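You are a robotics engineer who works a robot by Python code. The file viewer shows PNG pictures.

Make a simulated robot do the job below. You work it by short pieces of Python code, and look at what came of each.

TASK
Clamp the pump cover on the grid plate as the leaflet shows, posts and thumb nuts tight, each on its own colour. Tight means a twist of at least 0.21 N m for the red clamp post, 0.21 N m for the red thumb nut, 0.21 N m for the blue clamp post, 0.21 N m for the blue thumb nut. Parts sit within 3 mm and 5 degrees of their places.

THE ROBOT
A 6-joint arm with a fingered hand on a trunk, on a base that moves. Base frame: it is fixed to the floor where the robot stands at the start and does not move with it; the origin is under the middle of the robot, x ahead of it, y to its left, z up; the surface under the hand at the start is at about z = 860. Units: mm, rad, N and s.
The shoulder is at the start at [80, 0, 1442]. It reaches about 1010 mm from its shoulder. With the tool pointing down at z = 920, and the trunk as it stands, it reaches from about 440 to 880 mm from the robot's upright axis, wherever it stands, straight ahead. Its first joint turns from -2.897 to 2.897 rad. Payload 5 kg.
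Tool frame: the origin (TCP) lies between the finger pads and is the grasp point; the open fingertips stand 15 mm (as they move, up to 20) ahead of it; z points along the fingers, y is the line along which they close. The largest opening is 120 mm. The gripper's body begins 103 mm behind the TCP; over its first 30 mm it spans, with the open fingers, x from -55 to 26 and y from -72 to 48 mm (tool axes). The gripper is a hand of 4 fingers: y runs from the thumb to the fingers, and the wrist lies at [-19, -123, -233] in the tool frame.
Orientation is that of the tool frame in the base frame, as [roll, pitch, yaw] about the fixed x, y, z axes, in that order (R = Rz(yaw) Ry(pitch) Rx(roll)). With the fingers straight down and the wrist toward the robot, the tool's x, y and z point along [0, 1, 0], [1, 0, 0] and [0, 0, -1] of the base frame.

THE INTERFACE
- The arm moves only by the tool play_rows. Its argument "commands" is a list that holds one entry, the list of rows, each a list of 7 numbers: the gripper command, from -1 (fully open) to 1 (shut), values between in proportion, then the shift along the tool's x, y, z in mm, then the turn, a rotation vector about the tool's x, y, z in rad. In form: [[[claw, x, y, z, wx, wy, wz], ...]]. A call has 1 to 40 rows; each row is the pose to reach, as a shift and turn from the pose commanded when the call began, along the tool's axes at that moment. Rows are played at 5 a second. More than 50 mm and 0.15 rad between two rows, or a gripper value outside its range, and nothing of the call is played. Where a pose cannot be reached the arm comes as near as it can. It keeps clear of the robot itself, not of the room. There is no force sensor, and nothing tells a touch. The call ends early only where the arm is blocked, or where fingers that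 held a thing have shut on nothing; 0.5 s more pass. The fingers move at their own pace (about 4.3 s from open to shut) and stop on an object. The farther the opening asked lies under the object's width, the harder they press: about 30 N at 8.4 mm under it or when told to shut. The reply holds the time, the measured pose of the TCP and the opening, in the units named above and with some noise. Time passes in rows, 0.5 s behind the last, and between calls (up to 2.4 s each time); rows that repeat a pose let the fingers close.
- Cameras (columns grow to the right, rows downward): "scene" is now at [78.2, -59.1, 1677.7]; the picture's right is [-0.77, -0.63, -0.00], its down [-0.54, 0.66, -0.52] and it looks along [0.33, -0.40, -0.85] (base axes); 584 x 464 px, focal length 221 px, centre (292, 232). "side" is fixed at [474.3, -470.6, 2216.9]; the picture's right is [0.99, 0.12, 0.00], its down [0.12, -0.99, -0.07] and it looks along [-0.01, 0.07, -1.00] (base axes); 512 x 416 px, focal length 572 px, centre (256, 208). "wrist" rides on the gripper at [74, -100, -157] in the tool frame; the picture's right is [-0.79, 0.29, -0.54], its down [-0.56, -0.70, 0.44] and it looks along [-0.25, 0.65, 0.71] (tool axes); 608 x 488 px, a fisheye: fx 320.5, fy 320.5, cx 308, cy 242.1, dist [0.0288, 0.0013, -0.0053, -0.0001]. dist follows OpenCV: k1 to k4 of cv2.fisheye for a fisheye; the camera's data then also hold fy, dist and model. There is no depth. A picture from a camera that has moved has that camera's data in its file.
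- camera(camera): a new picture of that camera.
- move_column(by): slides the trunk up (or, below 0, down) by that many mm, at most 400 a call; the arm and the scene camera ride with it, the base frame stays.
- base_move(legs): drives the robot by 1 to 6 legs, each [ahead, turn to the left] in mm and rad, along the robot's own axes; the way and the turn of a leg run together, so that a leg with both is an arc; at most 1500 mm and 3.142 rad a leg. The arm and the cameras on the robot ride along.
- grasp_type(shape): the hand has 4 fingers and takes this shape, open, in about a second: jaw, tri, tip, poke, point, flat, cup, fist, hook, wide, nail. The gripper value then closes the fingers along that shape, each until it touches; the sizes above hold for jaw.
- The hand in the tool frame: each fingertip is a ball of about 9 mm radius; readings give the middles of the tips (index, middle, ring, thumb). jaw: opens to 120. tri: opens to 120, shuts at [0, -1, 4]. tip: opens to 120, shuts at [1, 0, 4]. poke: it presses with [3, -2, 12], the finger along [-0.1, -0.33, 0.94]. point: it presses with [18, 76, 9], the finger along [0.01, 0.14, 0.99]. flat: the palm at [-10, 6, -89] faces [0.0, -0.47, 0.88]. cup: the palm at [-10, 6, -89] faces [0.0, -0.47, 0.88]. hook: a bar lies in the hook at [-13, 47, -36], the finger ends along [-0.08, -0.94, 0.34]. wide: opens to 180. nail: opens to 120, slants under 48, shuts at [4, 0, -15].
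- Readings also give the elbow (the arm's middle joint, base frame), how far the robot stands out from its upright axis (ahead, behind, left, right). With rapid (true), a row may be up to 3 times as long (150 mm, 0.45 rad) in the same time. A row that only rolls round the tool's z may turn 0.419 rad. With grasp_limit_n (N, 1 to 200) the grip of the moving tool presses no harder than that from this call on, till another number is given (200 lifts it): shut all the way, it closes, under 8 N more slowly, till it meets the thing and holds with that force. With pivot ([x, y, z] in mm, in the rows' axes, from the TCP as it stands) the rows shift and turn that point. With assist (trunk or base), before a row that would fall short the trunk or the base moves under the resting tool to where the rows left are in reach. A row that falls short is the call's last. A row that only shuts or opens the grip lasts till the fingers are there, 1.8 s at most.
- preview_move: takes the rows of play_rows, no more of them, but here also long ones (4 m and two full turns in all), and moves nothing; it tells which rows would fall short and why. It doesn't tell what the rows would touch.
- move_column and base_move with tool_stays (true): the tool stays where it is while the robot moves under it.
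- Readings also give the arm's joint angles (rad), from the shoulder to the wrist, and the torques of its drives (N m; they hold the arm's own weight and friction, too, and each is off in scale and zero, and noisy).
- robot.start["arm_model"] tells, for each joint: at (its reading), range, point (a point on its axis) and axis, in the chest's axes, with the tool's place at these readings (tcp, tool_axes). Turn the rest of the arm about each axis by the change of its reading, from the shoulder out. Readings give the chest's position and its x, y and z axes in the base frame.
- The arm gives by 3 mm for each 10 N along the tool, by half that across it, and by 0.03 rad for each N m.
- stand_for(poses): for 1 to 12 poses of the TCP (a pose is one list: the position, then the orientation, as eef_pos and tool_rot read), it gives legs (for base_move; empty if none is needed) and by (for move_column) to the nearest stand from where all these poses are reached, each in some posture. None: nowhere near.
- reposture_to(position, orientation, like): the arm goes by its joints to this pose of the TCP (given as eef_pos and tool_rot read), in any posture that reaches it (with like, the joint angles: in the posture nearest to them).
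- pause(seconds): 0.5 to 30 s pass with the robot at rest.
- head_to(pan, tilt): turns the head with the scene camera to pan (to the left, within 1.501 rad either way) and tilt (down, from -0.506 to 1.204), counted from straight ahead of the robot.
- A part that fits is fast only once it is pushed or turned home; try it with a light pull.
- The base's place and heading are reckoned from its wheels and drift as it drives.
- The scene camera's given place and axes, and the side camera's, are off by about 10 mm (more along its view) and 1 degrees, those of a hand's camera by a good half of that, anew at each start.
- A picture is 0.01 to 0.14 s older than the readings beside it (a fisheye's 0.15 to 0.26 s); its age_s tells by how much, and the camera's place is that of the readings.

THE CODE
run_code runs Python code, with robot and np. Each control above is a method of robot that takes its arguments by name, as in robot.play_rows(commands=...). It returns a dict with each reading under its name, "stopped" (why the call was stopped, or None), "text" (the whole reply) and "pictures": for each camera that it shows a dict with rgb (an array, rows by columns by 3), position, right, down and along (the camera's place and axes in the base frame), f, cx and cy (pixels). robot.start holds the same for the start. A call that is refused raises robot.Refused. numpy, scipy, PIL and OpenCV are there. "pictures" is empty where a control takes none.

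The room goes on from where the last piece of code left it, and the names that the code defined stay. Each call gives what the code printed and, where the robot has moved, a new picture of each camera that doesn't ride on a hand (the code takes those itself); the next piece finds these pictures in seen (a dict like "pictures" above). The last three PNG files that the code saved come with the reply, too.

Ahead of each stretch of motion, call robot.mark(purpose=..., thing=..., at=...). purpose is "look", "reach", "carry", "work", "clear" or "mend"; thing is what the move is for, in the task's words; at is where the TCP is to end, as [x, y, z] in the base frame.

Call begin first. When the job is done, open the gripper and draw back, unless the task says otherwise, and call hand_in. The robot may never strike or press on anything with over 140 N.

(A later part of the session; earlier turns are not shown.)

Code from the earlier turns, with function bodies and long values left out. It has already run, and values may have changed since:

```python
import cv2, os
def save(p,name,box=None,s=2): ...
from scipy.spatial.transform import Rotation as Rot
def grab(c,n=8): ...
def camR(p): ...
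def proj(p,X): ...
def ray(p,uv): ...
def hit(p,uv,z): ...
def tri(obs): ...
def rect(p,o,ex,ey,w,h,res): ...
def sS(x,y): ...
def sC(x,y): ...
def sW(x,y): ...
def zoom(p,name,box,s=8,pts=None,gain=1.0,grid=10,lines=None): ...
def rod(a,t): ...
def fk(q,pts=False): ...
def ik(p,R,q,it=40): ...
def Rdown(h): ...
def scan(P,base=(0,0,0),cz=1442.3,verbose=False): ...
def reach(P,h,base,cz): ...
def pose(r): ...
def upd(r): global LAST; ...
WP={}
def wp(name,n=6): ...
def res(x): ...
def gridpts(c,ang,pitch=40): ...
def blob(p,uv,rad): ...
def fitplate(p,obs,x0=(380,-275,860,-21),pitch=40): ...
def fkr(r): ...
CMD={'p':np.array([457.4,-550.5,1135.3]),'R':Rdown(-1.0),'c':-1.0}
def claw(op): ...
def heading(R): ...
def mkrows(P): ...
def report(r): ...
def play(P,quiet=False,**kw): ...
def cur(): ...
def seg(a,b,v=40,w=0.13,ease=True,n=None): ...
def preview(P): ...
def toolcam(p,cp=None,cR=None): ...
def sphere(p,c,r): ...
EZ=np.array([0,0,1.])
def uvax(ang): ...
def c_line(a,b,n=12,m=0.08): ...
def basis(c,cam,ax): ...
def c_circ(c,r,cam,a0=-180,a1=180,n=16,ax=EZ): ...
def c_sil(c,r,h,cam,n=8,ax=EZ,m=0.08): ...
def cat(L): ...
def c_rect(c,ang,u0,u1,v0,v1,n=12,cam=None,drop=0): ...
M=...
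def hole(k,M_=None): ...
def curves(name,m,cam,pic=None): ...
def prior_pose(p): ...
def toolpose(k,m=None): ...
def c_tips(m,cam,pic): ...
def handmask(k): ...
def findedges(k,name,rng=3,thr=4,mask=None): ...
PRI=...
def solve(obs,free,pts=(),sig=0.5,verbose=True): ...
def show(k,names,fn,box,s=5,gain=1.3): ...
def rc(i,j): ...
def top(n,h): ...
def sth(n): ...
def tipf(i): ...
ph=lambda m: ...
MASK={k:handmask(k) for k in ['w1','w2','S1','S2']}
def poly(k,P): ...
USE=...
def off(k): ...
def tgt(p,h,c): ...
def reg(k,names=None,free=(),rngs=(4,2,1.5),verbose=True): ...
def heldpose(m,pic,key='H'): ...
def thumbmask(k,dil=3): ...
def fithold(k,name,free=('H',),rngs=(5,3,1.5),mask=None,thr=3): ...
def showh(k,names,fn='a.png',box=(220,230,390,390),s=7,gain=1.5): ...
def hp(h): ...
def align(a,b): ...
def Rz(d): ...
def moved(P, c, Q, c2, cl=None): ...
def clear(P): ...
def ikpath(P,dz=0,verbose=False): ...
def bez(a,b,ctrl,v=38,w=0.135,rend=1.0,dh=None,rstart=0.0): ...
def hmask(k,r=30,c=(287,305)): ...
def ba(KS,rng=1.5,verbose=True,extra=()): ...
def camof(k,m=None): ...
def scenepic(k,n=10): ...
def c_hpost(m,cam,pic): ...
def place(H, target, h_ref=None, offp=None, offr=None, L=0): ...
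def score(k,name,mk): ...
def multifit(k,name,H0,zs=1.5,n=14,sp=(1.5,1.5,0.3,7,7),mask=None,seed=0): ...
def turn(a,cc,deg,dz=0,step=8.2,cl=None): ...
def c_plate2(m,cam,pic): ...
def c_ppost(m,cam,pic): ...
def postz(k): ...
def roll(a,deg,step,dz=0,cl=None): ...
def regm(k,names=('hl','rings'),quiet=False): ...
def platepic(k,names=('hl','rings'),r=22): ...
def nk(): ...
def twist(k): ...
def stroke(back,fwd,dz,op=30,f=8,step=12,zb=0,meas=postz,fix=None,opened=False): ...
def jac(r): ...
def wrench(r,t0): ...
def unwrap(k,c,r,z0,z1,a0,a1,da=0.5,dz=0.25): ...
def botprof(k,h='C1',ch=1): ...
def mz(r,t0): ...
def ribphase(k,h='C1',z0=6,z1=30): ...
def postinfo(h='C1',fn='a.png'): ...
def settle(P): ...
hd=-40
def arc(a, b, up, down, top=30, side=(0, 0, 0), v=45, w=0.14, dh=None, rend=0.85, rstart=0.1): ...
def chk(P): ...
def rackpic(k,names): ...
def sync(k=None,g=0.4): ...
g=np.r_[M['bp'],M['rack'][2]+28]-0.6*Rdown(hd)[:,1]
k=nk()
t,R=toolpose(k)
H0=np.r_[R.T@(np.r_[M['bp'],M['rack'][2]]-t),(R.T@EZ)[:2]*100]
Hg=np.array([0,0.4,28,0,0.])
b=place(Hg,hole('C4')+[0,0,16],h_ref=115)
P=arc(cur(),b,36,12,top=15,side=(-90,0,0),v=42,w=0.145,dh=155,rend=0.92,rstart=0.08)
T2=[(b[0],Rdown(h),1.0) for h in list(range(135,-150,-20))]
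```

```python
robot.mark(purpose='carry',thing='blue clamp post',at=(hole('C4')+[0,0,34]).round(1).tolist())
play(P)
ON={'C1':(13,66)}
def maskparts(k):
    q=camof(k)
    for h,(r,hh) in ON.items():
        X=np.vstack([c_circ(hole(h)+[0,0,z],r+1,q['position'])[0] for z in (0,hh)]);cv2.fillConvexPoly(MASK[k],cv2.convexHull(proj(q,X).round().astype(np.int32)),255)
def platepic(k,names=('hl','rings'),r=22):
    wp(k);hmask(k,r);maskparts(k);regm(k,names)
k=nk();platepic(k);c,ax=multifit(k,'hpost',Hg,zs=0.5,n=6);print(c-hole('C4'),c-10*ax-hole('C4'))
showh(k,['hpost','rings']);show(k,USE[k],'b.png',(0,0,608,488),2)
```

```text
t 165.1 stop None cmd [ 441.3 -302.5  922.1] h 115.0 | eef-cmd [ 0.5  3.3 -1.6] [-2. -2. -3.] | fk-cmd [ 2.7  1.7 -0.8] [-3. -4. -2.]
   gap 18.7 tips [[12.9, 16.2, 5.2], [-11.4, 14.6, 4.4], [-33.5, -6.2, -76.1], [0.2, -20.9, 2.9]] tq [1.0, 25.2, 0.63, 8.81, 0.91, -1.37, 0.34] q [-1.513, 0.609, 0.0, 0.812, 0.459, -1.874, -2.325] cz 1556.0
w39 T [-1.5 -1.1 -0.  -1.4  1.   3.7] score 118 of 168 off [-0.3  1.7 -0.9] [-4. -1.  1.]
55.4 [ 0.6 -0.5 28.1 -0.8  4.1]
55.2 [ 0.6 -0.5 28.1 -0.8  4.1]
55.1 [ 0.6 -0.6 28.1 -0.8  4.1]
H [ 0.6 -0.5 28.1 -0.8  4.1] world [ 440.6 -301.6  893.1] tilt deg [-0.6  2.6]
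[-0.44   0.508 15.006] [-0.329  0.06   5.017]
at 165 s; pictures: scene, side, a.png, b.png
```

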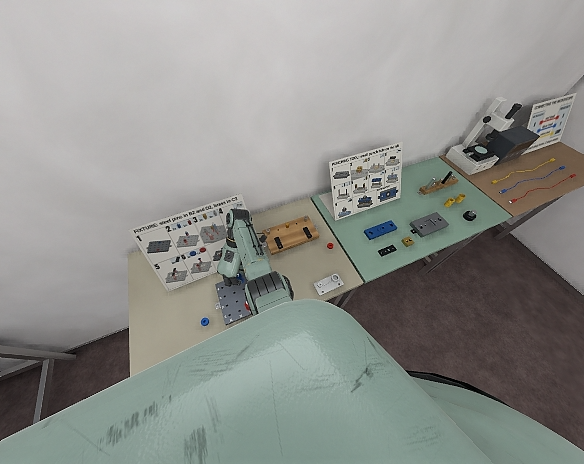

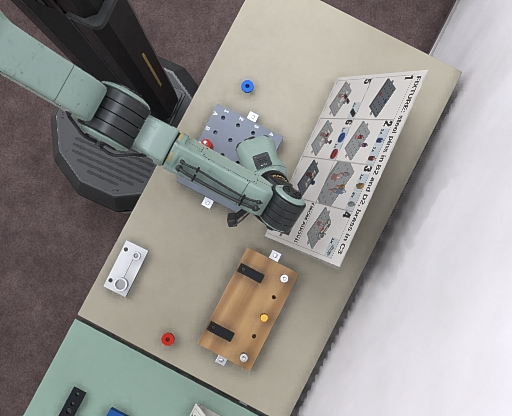

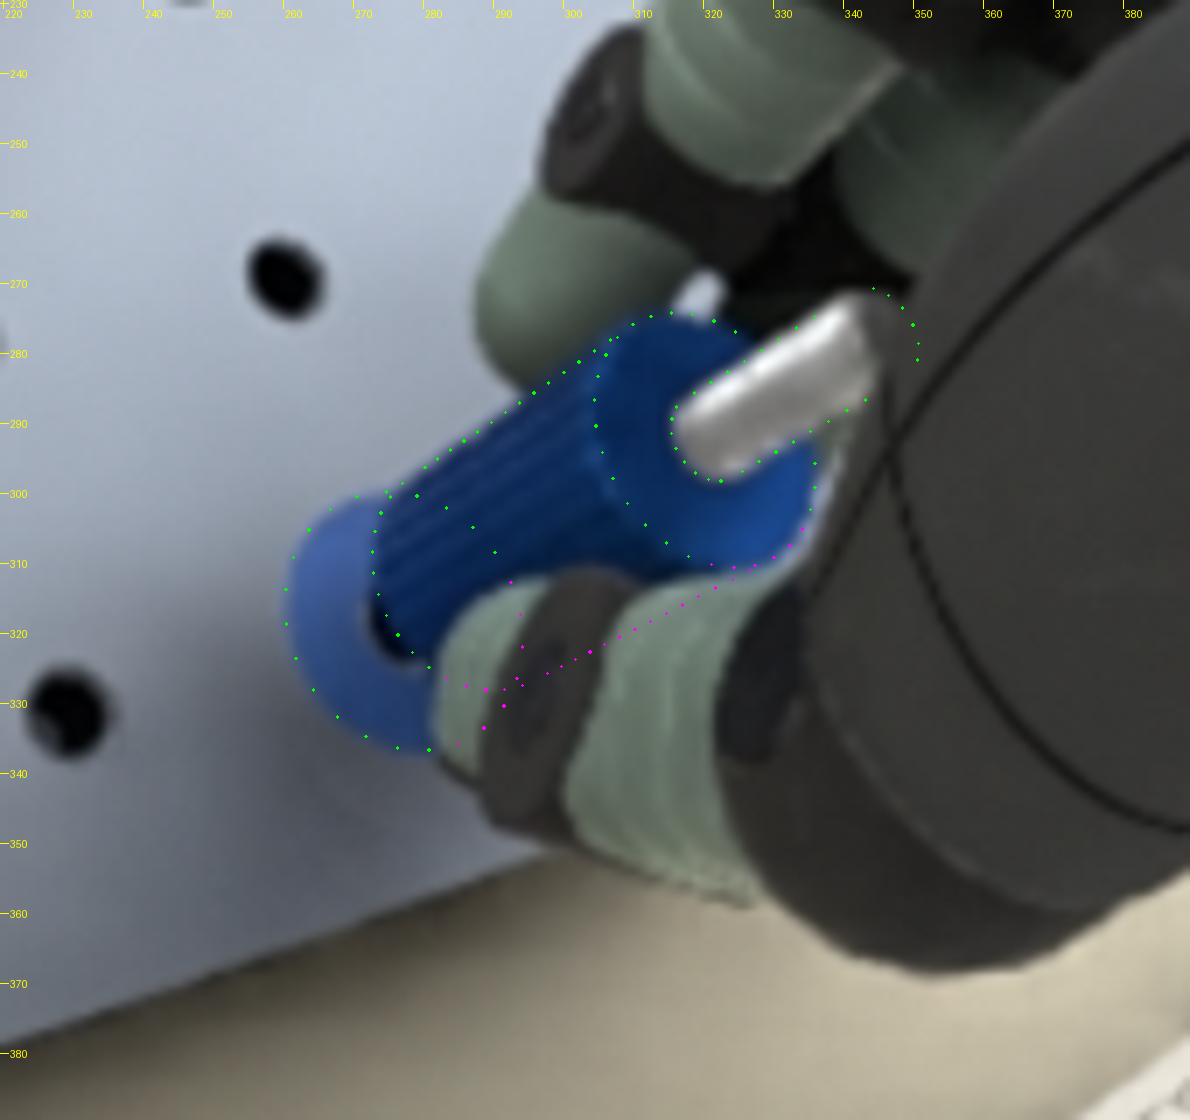

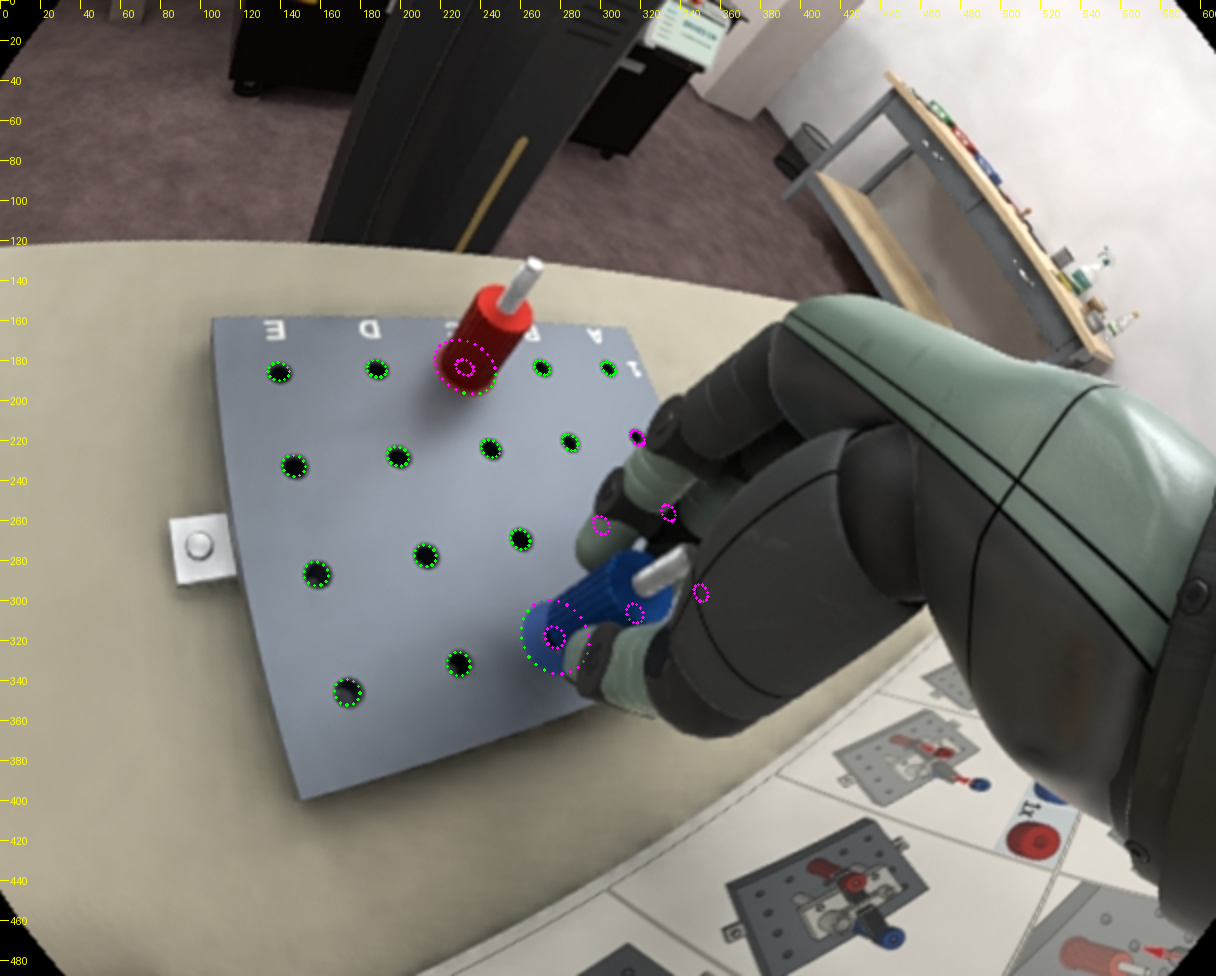

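```python
PH='C1';M['pz']=np.array([0.]);mk=np.zeros((488,608),np.uint8);PRI['hpd']=(np.array([12,41,3.9,24.]),np.array([.1,1,.2,1]))
for rng in (2.5,1.5): solve([findedges(k,'ppost',rng,mask=mk),findedges('w29','ppost',rng,mask=thumbmask('w29')),findedges('w36','ppost',rng,mask=thumbmask('w36'))],['hpd'],verbose=rng<2)
c,ax=multifit(k,'hpost',Hg,zs=0.5,n=3);print(c-hole('C4'),c-10*ax-hole('C4'))
PH='C4';sync(k)
d=-(c-10*ax-hole('C4'));d[2]=0;p,R,cl=cur()
play([(p+d+[0,0,z],Rdown(heading(R)),cl) for z in (-1.5,-4,-6.5,-8.5,-9.8,-10.2)])
k=nk();platepic(k);c,ax=multifit(k,'hpost',Hg,zs=0.5,n=4);print(c-hole('C4'),c-10*ax-hole('C4'));postz(k)
showh(k,['ppost','rings'])
```

```text
hpd [12.09 40.52  3.87 24.59] +- [0.04 0.1  0.05 0.22]
[('w39', 'ppost', 89, 0.3), ('w29', 'ppost', 62, 0.42), ('w36', 'ppost', 66, 0.28)]
51.6 [ 0.5 -0.7 27.7  2.   0.7]
51.0 [ 0.5 -0.6 27.8  1.8  1. ]
31.9 [-0.2 -0.7 28.1 18.8 12.7]
H [ 0.5 -0.7 27.7  1.9  0.9] world [ 440.8 -301.6  893.5] tilt deg [-1.2  0.2]
[-0.255  0.462 15.387] [-0.038  0.424  5.39 ]
t 166.5 stop None cmd [ 441.  -301.2  911. ] h 115.0 | eef-cmd [ 0.8 -0.8 -0.1] [-1. -2. -3.] | fk-cmd [-0.2 -0.5  0.2] [-2.  0. -2.]
   gap 19.5 tips [[10.8, 16.3, 4.1], [-11.6, 14.8, 3.3], [-33.5, -6.2, -76.1], [0.2, -20.9, 2.9]] tq [1.54, 24.25, 0.58, 8.2, 0.37, -1.06, 0.19] q [-1.51, 0.623, 0.0, 0.754, 0.452, -1.84, -2.346] cz 1556.2
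w40 T [-0.9  0.3 -0.  -1.8 -0.5  0.8] score 115 of 161 off [-0.5 -0.5  0.3] [-4. -1. -2.]
48.5 [-0.9  0.5 28.1  4.6 -1.1]
48.2 [-0.9  0.6 28.1  4.5 -1. ]
48.2 [-0.9  0.6 28.2  4.4 -0.9]
H [-0.9  0.6 28.1  4.5 -1. ] world [ 441.1 -300.9  883.2] tilt deg [-2.1 -1.4]
[0.001 1.234 5.128] [ 0.372  1.475 -4.863]
w40 post gap [5.99] score 25
at 167 s; pictures: scene, side, a.png
```

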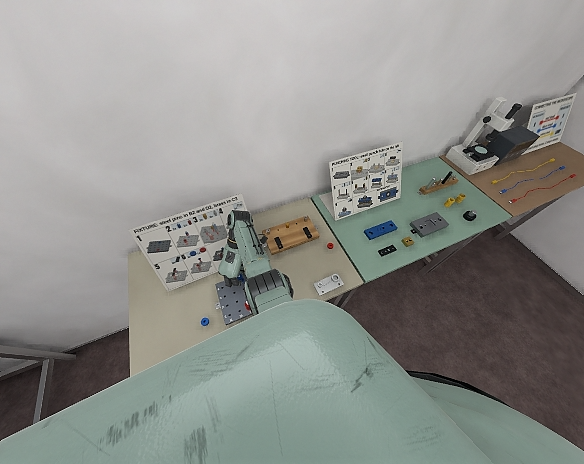

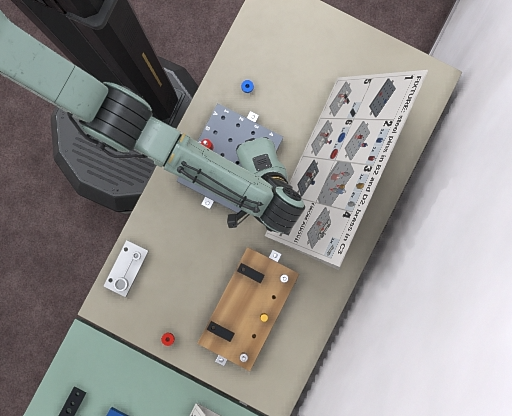

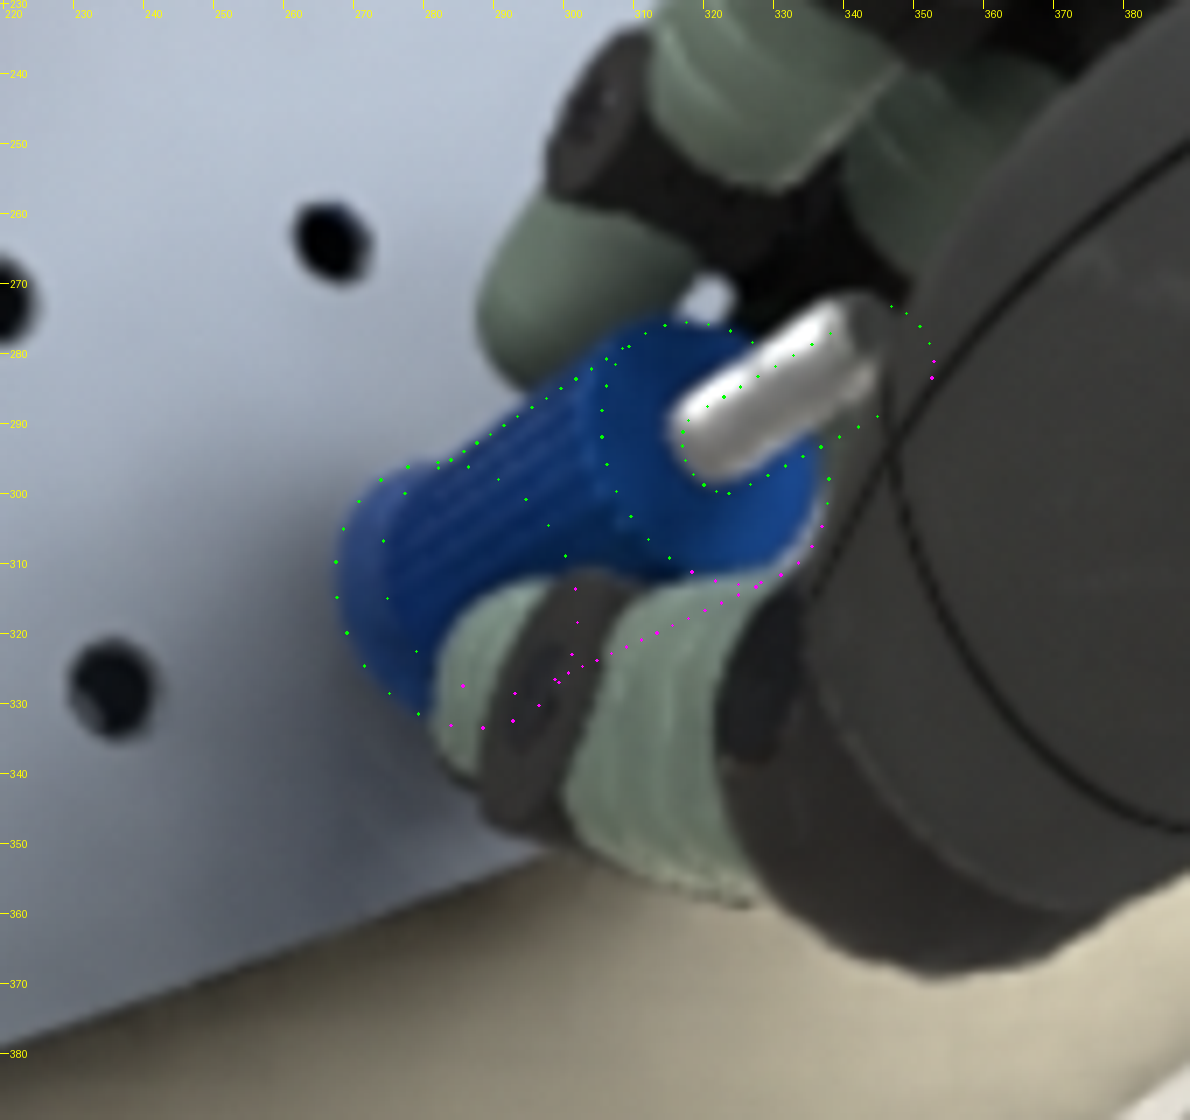

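```python
robot.mark(purpose='work',thing='blue clamp post',at=(hole('C4')+[0,0,30]).round(1).tolist())
p,R,cl=cur();a=(p+[0.6,-0.2,-1.0],Rdown(112),1.0)
P=[a]+roll(a,-250,11,dz=-0.9);print(min(ikpath(P)));play(P+[P[-1]])
k=postinfo('C4')
```

```text
0.08
t 172.0 stop None cmd [ 441.6 -301.4  909.1] h -138.0 | eef-cmd [-0.3  1.4  0.8] [-10.   5.  -1.] | fk-cmd [-0.1  0.1  1.9] [-9.  2.  1.]
   gap 19.6 tips [[10.8, 16.3, 4.1], [-11.6, 14.8, 3.3], [-33.5, -6.2, -76.1], [-0.7, -21.0, 2.4]] tq [0.37, 23.76, 0.56, 9.01, -0.66, -0.65, 0.2] q [-1.857, 0.517, 0.0, 0.935, -0.459, -1.925, 2.342] cz 1556.5
w41 T [-0.7 -1.6 -1.1 -0.1 -1.8  6.6] score 62 of 85 off [-0.9 -1.   0.4] [-10.   1.   6.]
w41 post gap [4.49] score 42
ribs [(8.4, 3.5), (9.2, 1.6)] post in tool [-0.  -0.5  6.4] yaw lag -0.3
at 172 s; pictures: scene, side, a.png
```

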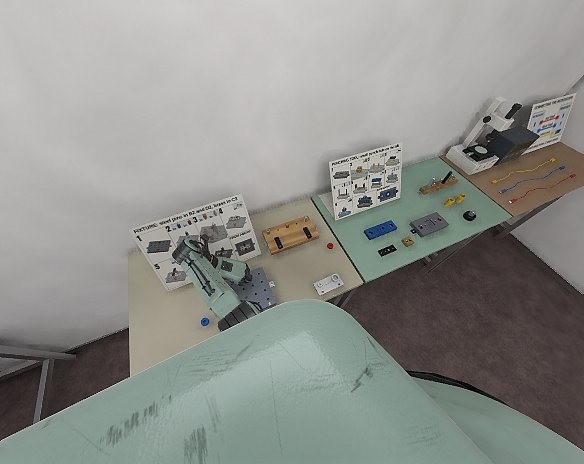

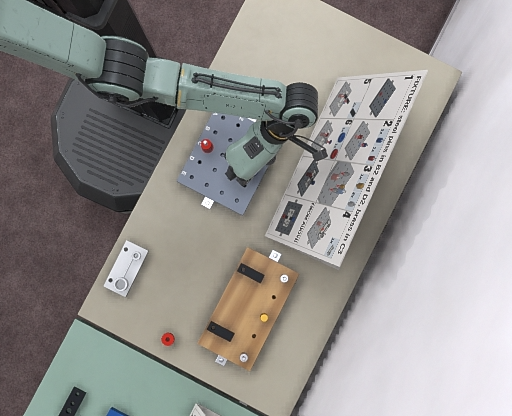

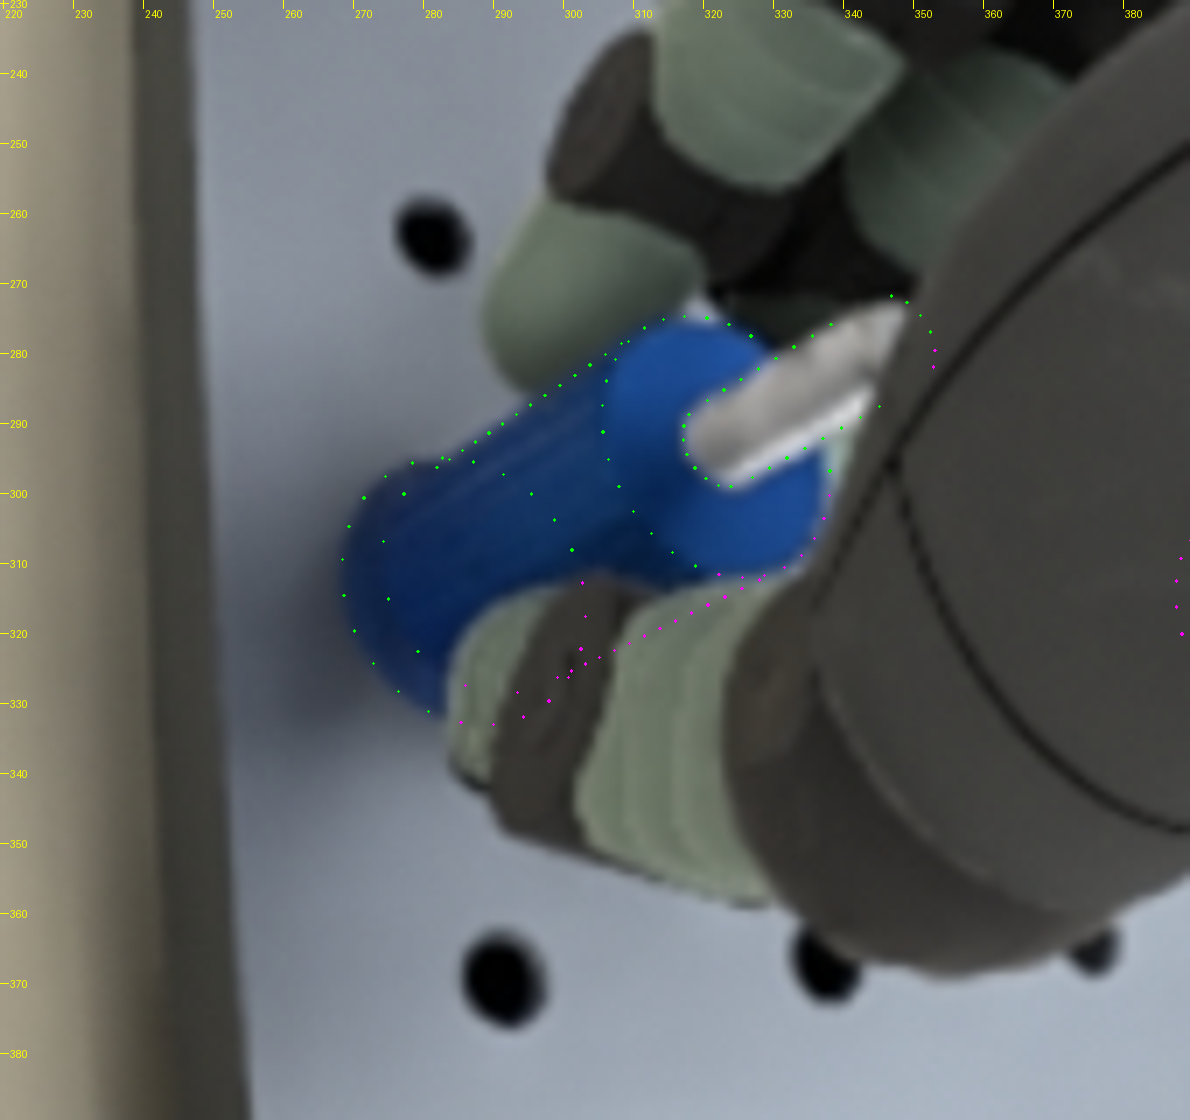

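```python
def stroke(back,fwd,dz,op=30,f=8,step=13.5,zb=0,meas=postz,fix=None,opened=False,bstep=20):
    p,R,cl=cur();a=(p,R,claw(op));P=[] if opened else [a]
    if fix is not None: a=(np.r_[fix[:2],p[2]],Rdown(heading(R)+6),a[2]);P.append(a);back-=6
    P+=roll(a,back,bstep,dz=zb);b=(P[-1][0],P[-1][1],1.0)
    P+=[b];Q=roll(b,-fwd,step,dz=dz);Q.append(Q[-1])
    assert min(ikpath(P+Q))>0.015,ikpath(P+Q)
    if len(P+Q)>40: play(P,quiet=True,grasp_limit_n=f);play(Q)
    else: play(P+Q,grasp_limit_n=f)
    k=nk();platepic(k);z=meas(k);print('   yaw lag mrad %.1f'%twist(k));return k,z
for i in range(3):
    k,z=stroke(272,272,-0.95,op=31)
    if z<1.0 or (i==0 and z>4.4): break
showh(k,['ppost','rings'])
```

```text
t 183.0 stop None cmd [ 441.6 -301.4  908.1] h -138.0 | eef-cmd [-0.2 -0.5  0.5] [-3.  1. -2.] | fk-cmd [-0.7  0.1  0.5] [-3.  2. -2.]
   gap 16.5 tips [[12.5, 15.9, 5.0], [-11.1, 15.9, 5.3], [-33.1, -4.5, -77.8], [0.3, -19.9, 3.1]] tq [2.23, 23.77, 0.46, 9.3, -1.38, -0.81, 0.34] q [-1.854, 0.517, 0.0, 0.93, -0.452, -1.92, 2.344] cz 1556.5
w42 T [ 0.  -0.1 -1.  -1.9 -2.8 22.3] score 54 of 79 off [-0.6 -0.9 -0.9] [-5. -3. 20.]
w42 post gap [3.77] score 42
   yaw lag mrad -2.3
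t 194.0 stop None cmd [ 441.6 -301.4  907.2] h -138.0 | eef-cmd [ 1.  -1.   0.2] [-8.  4. -3.] | fk-cmd [ 0.1 -0.8  0.9] [-9.  2. -3.]
   gap 17.2 tips [[10.8, 15.9, 4.8], [-12.0, 16.8, 4.6], [-33.1, -4.5, -77.8], [0.3, -19.9, 3.1]] tq [1.11, 22.15, 0.44, 8.56, -0.9, -1.04, 0.13] q [-1.855, 0.52, 0.0, 0.922, -0.456, -1.916, 2.349] cz 1556.5
w43 T [-1.2 -0.  -0.9 -0.2 -1.2 10.6] score 54 of 80 off [-0.4 -1.1 -0.5] [-9.  1.  7.]
w43 post gap [2.67] score 43
   yaw lag mrad -3.8
t 205.3 stop None cmd [ 441.6 -301.4  906.2] h -138.0 | eef-cmd [0.3 0.6 0.2] [-6. -1. -0.] | fk-cmd [-0.7  0.   1. ] [-6. -0.  0.]
   gap 14.5 tips [[10.8, 16.3, 6.0], [-10.2, 15.5, 4.4], [-33.1, -4.5, -77.8], [0.3, -19.9, 3.1]] tq [1.52, 23.37, 0.4, 9.32, -0.97, -0.21, 0.25] q [-1.855, 0.517, 0.0, 0.925, -0.454, -1.913, 2.346] cz 1556.5
w44 T [-0.9 -0.5 -1.5 -3.1 -0.3  2.5] score 49 of 81 off [-1.  -0.4 -0.7] [-9. -1.  3.]
w44 post gap [1.72] score 40
   yaw lag mrad 0.2
at 205 s; pictures: scene, side, a.png
```

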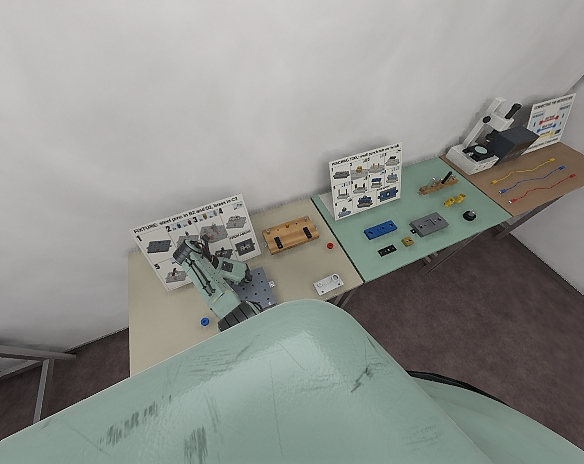

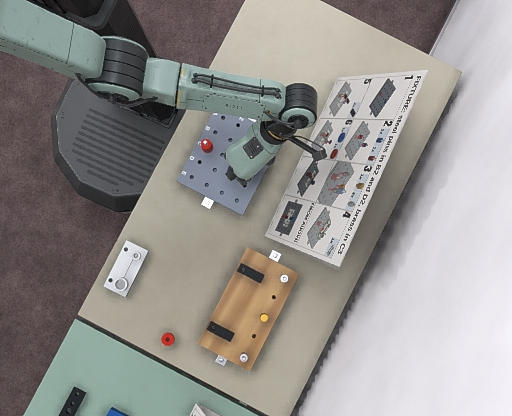

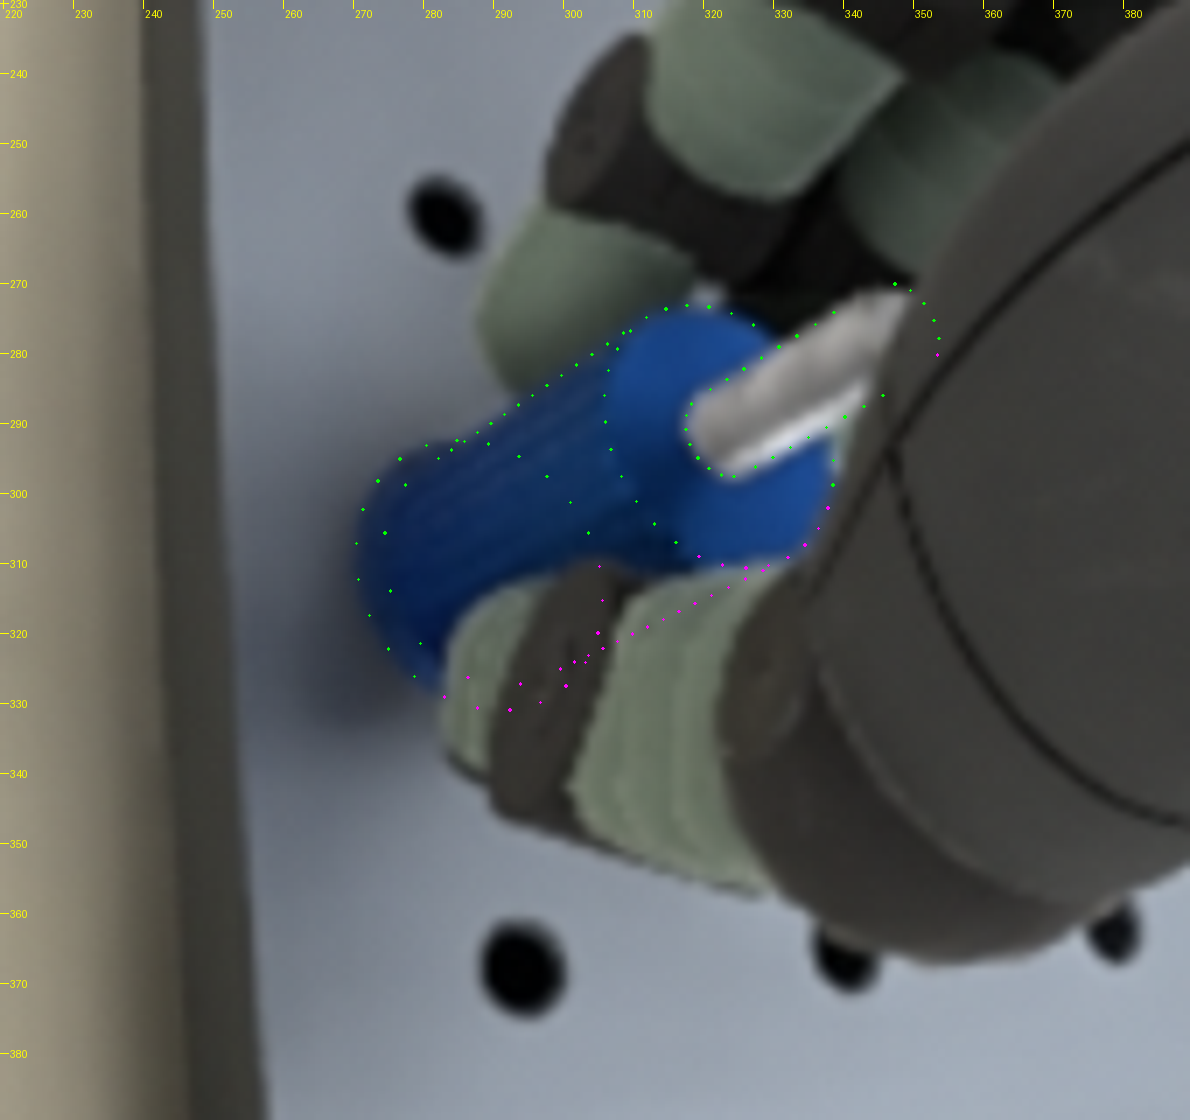

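```python
k,z=stroke(272,195,-0.6,op=31,zb=0.8);print(ribphase(k,'C4'))
P=roll(cur(),-22.5,9);play(P+[P[-1]]);k=postinfo('C4')
```

```text
t 215.3 stop None cmd [ 441.6 -301.4  906.4] h -61.0 | eef-cmd [0.3 0.6 0.4] [-8. -2.  1.] | fk-cmd [0.2 0.2 0.1] [-7. -2. -3.]
   gap 15.8 tips [[12.1, 15.9, 5.0], [-11.7, 17.0, 4.3], [-34.7, -5.3, -77.8], [0.2, -19.5, 4.5]] tq [2.38, 14.91, 0.67, 10.51, -1.71, 0.43, 0.16] q [-1.855, 0.075, 0.0, 1.569, -0.576, -1.328, 1.105] cz 1555.7
w45 T [-0.6 -0.2 -0.9  1.6 -2.9 33.4] score 109 of 146 off [-0.5 -0.3 -0.1] [-6. -5. 32.]
w45 post gap [1.54] score 40
   yaw lag mrad -1.2
[(12.2, 2.8), (13.4, 1.4)]
t 216.7 stop None cmd [ 441.6 -301.4  906.4] h -83.5 | eef-cmd [0.6 0.4 0.5] [-2. -2. -0.] | fk-cmd [ 0.4 -0.1  0.1] [-3. -2. -2.]
   gap 15.2 tips [[12.2, 15.7, 3.9], [-10.9, 15.7, 3.8], [-34.7, -5.3, -77.8], [0.2, -19.5, 4.5]] tq [2.56, 17.59, 0.65, 10.57, -1.89, 0.33, 0.3] q [-1.901, 0.187, 0.0, 1.428, -0.646, -1.557, 1.482] cz 1555.7
w46 T [-0.8 -0.1 -0.5  1.3 -1.2 -0.2] score 105 of 136 off [-0.3 -0.6 -0.1] [-1. -4. -1.]
w46 post gap [1.54] score 40
ribs [(0.6, 3.5), (0.8, 2.0)] post in tool [-0.1  0.2  3.2] yaw lag -1.1
at 217 s; pictures: scene, side, a.png
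```

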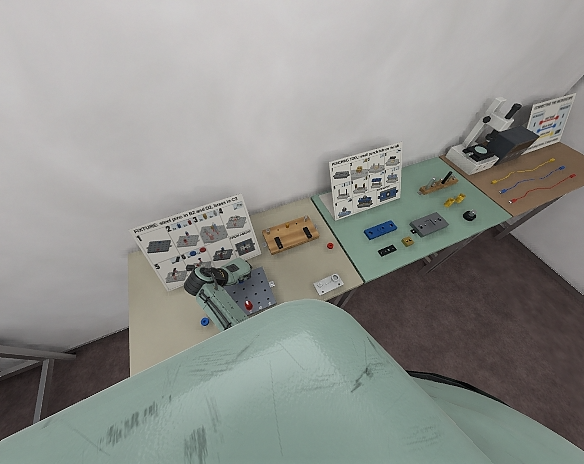

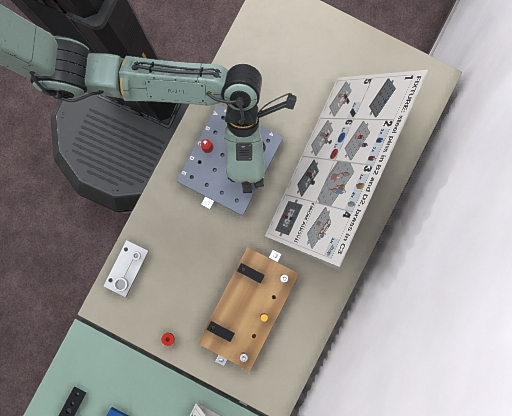

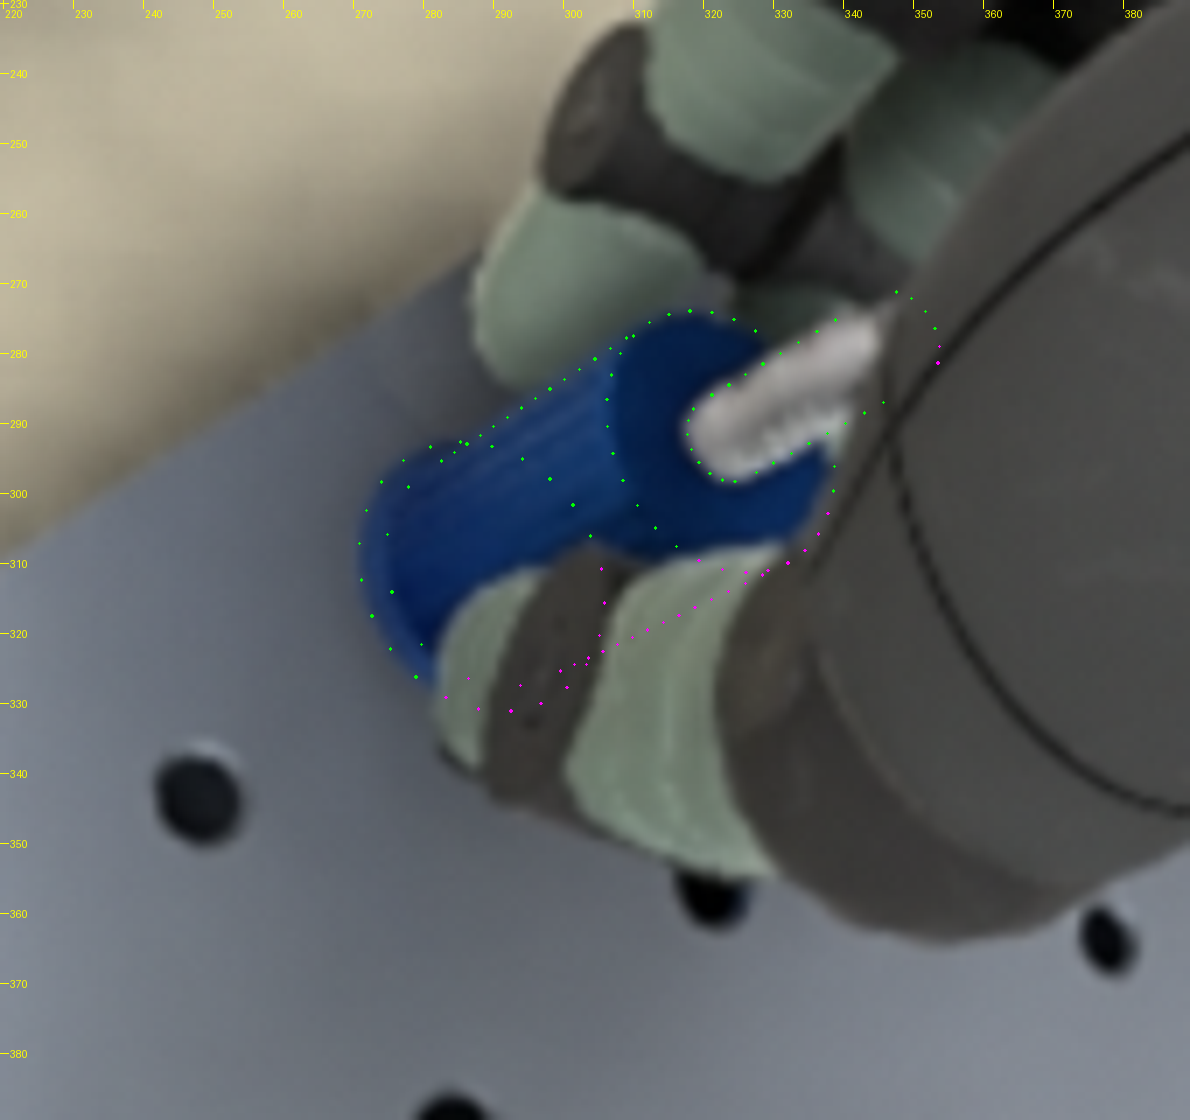

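```python
P=roll(cur(),-52.5,11,dz=-0.2);play(P+[P[-1]]);k=postinfo('C4')
```

```text
t 218.3 stop None cmd [ 441.6 -301.4  906.2] h -136.0 | eef-cmd [ 0.7 -0.7  1.2] [-5. -1.  3.] | fk-cmd [ 1.  -0.3  0. ] [-4.  1.  3.]
   gap 14.6 tips [[12.6, 15.6, 4.8], [-10.6, 17.2, 4.4], [-34.7, -5.3, -77.8], [0.2, -19.5, 4.5]] tq [3.45, 21.1, 0.72, 8.73, -1.74, -1.48, 0.32] q [-1.859, 0.504, 0.0, 0.948, -0.469, -1.908, 2.309] cz 1555.6
w47 T [-0.7 -0.3 -1.1 -2.8 -1.2  3.1] score 54 of 79 off [ 0.3 -0.9 -0.3] [-8. -1.  6.]
w47 post gap [1.14] score 40
ribs [(10.8, 3.5), (11.2, 1.8)] post in tool [-0.3  0.7  2.8] yaw lag 2.8
at 218 s; pictures: scene, side, a.png
```

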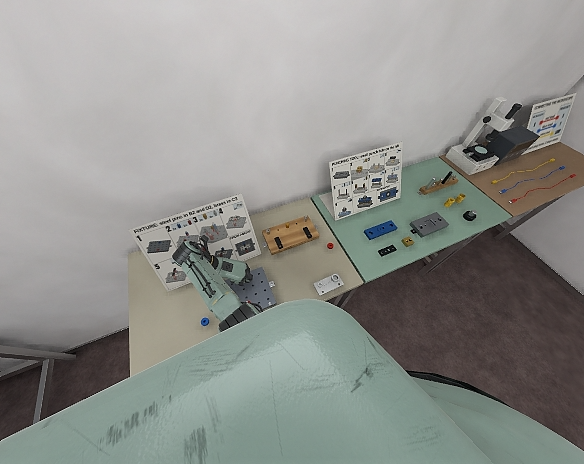

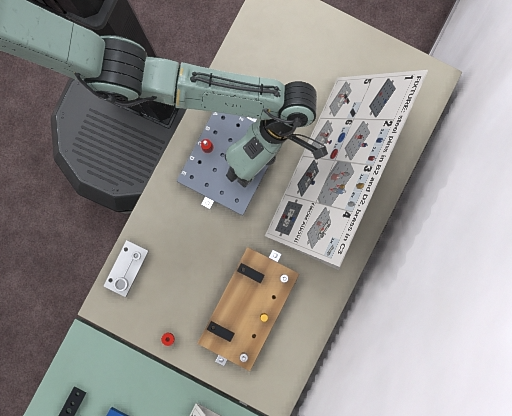

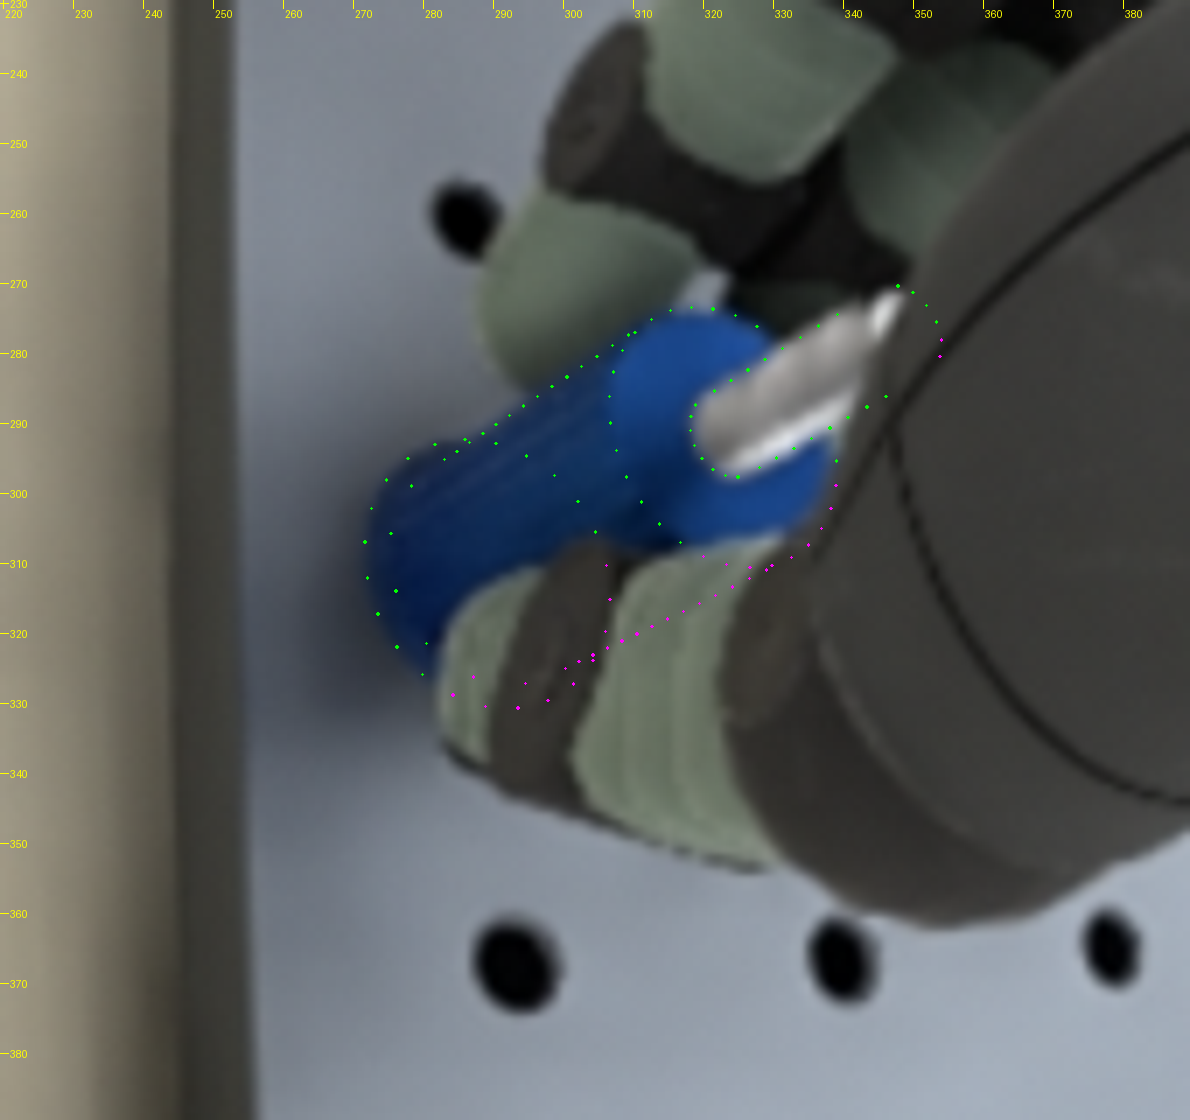

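```python
k,z=stroke(270,112.5,-0.3,op=31,zb=1.5);ph=ribphase(k,'C4');print(ph)
for i in range(3):
    h0=heading(toolpose(k)[1]);P=roll(cur(),-37.5,13,dz=-0.1);play(P+[P[-1]]);k=postinfo('C4');ph2=ribphase(k,'C4')
    dh=heading(toolpose(k)[1])-h0;slip=(ph2[0][0]-ph[0][0]-dh+7.5)%15-7.5;ph=ph2;print('hand',round(dh,1),'slip mod 15',round(slip,1))
    if abs(slip)>4: break
```

```text
t 226.7 stop None cmd [ 441.6 -301.4  907.4] h 21.5 | eef-cmd [ 0.2 -1.1  1.5] [ 3. -0. -2.] | fk-cmd [-0.3 -1.5  0.9] [ 3. -2. -2.]
   gap 17.0 tips [[12.6, 14.8, 4.9], [-11.9, 15.7, 4.5], [-34.7, -5.3, -77.8], [-3.5, -20.0, 3.2]] tq [0.14, 16.09, 0.76, 11.52, 1.38, 0.98, 0.35] q [-1.45, 0.089, 0.0, 1.559, 0.48, -1.201, -0.864] cz 1555.5
w48 T [-0.6  0.4 -0.7  0.9  0.9 20.8] score 137 of 201 off [-0.2 -0.6  0.7] [ 5. -0. 18.]
w48 post gap [1.25] score 37
   yaw lag mrad -2.5
[(11.0, 4.3), (11.4, 5.4)]
t 228.1 stop None cmd [ 441.6 -301.4  907.3] h -16.0 | eef-cmd [0.1 0.5 1. ] [-1.  1.  3.] | fk-cmd [-0.3 -0.4  1.7] [-2. -2.  4.]
   gap 17.7 tips [[11.1, 15.2, 4.4], [-12.8, 15.9, 5.2], [-34.7, -5.3, -77.8], [-0.3, -20.0, 2.6]] tq [2.21, 12.97, 0.79, 10.97, -0.28, 1.05, 0.18] q [-1.625, -0.012, 0.0, 1.676, -0.024, -1.016, 0.038] cz 1556.3
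w49 T [ 0.7  0.  -1.2 -0.8 -2.3 -0.9] score 111 of 165 off [ 0.5 -0.4 -0.3] [-1. -2.  2.]
w49 post gap [1.52] score 36
ribs [(7.6, 1.9), (7.7, 1.1)] post in tool [-0.6 -0.9  3.9] yaw lag 3.0
hand -38.4 slip mod 15 5.0
at 228 s; pictures: scene, side, a.png
```

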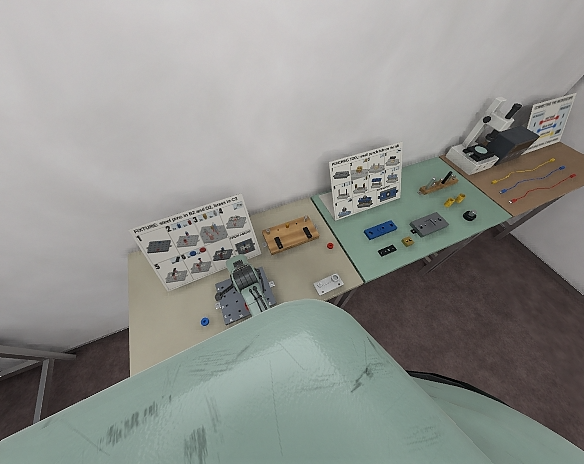

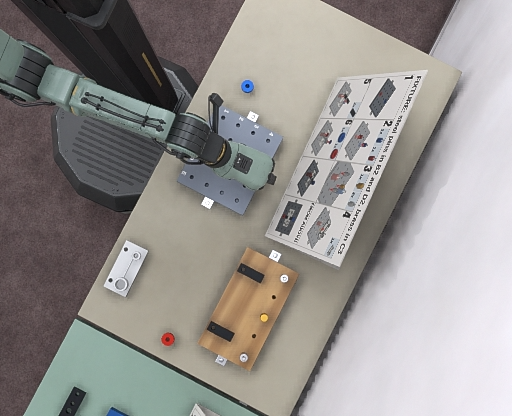

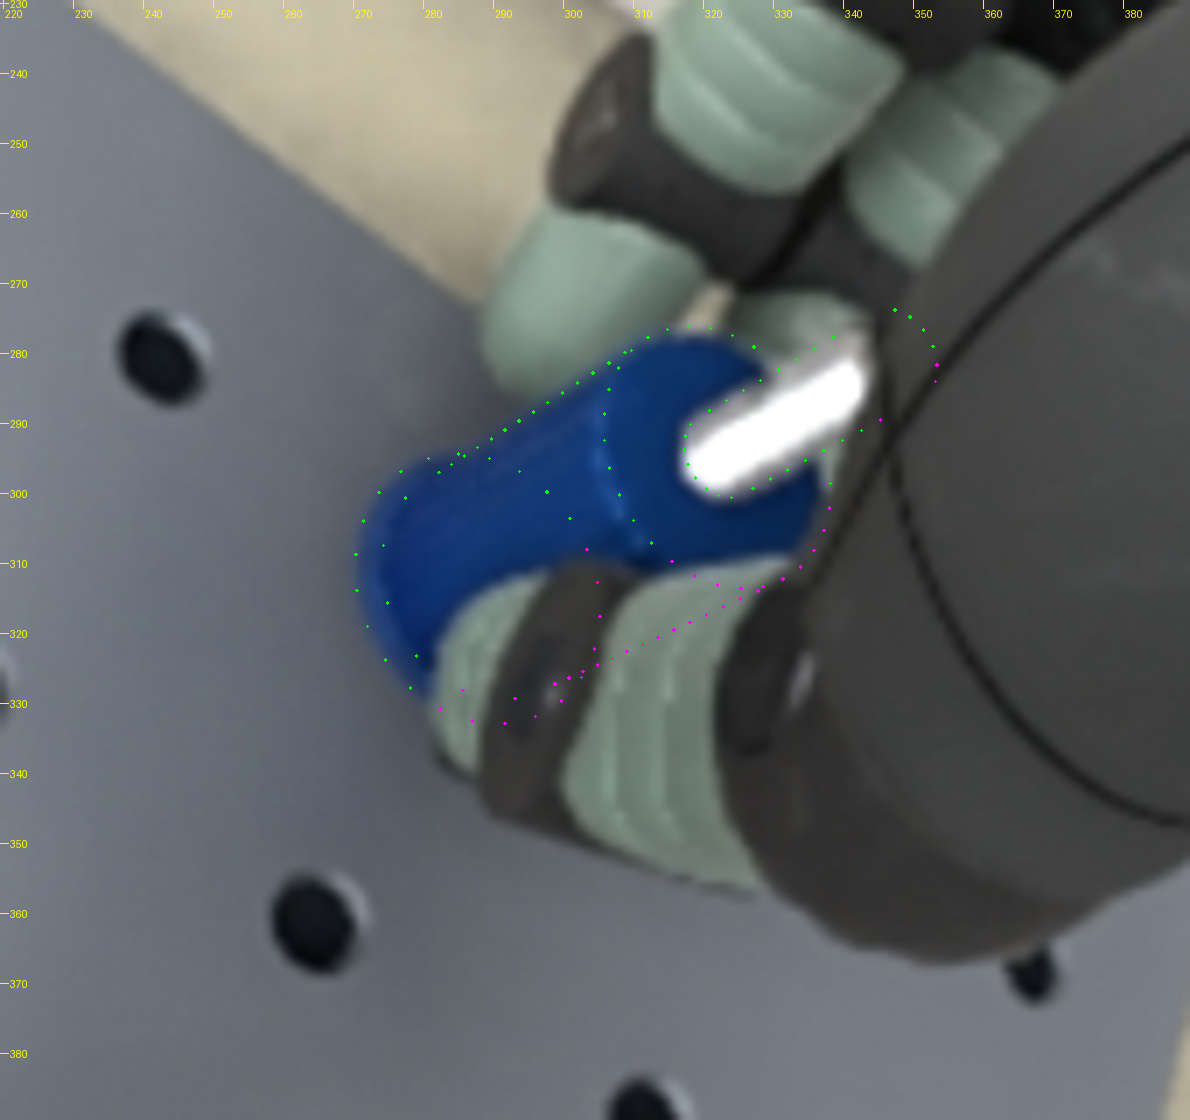

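```python
def twiststep(deg,h,**kw):
    global k,ph
    h0=heading(toolpose(k)[1]);P=roll(cur(),-deg,8);play(P+[P[-1]],**kw);k=postinfo(h);ph2=ribphase(k,h)
    dh=heading(toolpose(k)[1])-h0;mv=(ph2[0][0]-ph[0][0]+7.5)%15-7.5;ph=ph2;print('hand',round(dh,1),'ribs moved mod 15',round(mv,1))
twiststep(37.5,'C4',grasp_limit_n=200)
twiststep(8,'C4')
```

```text
t 229.9 stop None cmd [ 441.6 -301.4  907.3] h -53.5 | eef-cmd [ 0.6  0.1 -0.5] [-2. -5. 10.] | fk-cmd [ 0.9  0.1 -0.2] [-3. -6.  8.]
   gap 12.5 tips [[10.7, 11.9, 4.0], [-8.8, 17.2, 5.0], [-34.7, -5.3, -77.8], [-5.1, -18.7, 3.3]] tq [3.12, 11.85, 1.0, 10.5, -1.63, -0.73, 0.2] q [-1.824, 0.044, 0.0, 1.609, -0.515, -1.243, 0.948] cz 1555.4
w50 T [ 0.5  0.4 -0.3  1.1 -2.5  1.9] score 98 of 134 off [ 1.6  0.7 -0.2] [-2. -9. 11.]
w50 post gap [1.2] score 41
ribs [(10.3, 2.1), (10.3, 1.1)] post in tool [-2.7 -0.1  4.1] yaw lag 8.8
hand -37.0 ribs moved mod 15 2.7
t 231.2 stop None cmd [ 441.6 -301.4  907.3] h -61.5 | eef-cmd [-0.1  1.9 -0.5] [-10.  -4.  13.] | fk-cmd [-0.5  0.1 -0.2] [-10.  -4.  10.]
   gap 13.0 tips [[12.2, 12.8, 4.2], [-12.5, 14.7, 4.8], [-34.7, -5.3, -77.8], [-3.7, -18.7, 1.6]] tq [2.19, 13.5, 0.82, 10.8, -1.78, 0.0, 0.49] q [-1.857, 0.073, 0.0, 1.573, -0.578, -1.326, 1.103] cz 1555.4
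w51 T [-0.1 -0.5  0.2  0.9 -1.   1. ] score 111 of 149 off [-0.3  0.5 -0.1] [-8. -6. 12.]
w51 post gap [1.34] score 41
ribs [(4.3, 2.5), (5.4, 1.0)] post in tool [-0.9  1.   4.3] yaw lag 10.9
hand -7.9 ribs moved mod 15 -6.0
at 231 s; pictures: scene, side, a.png
```

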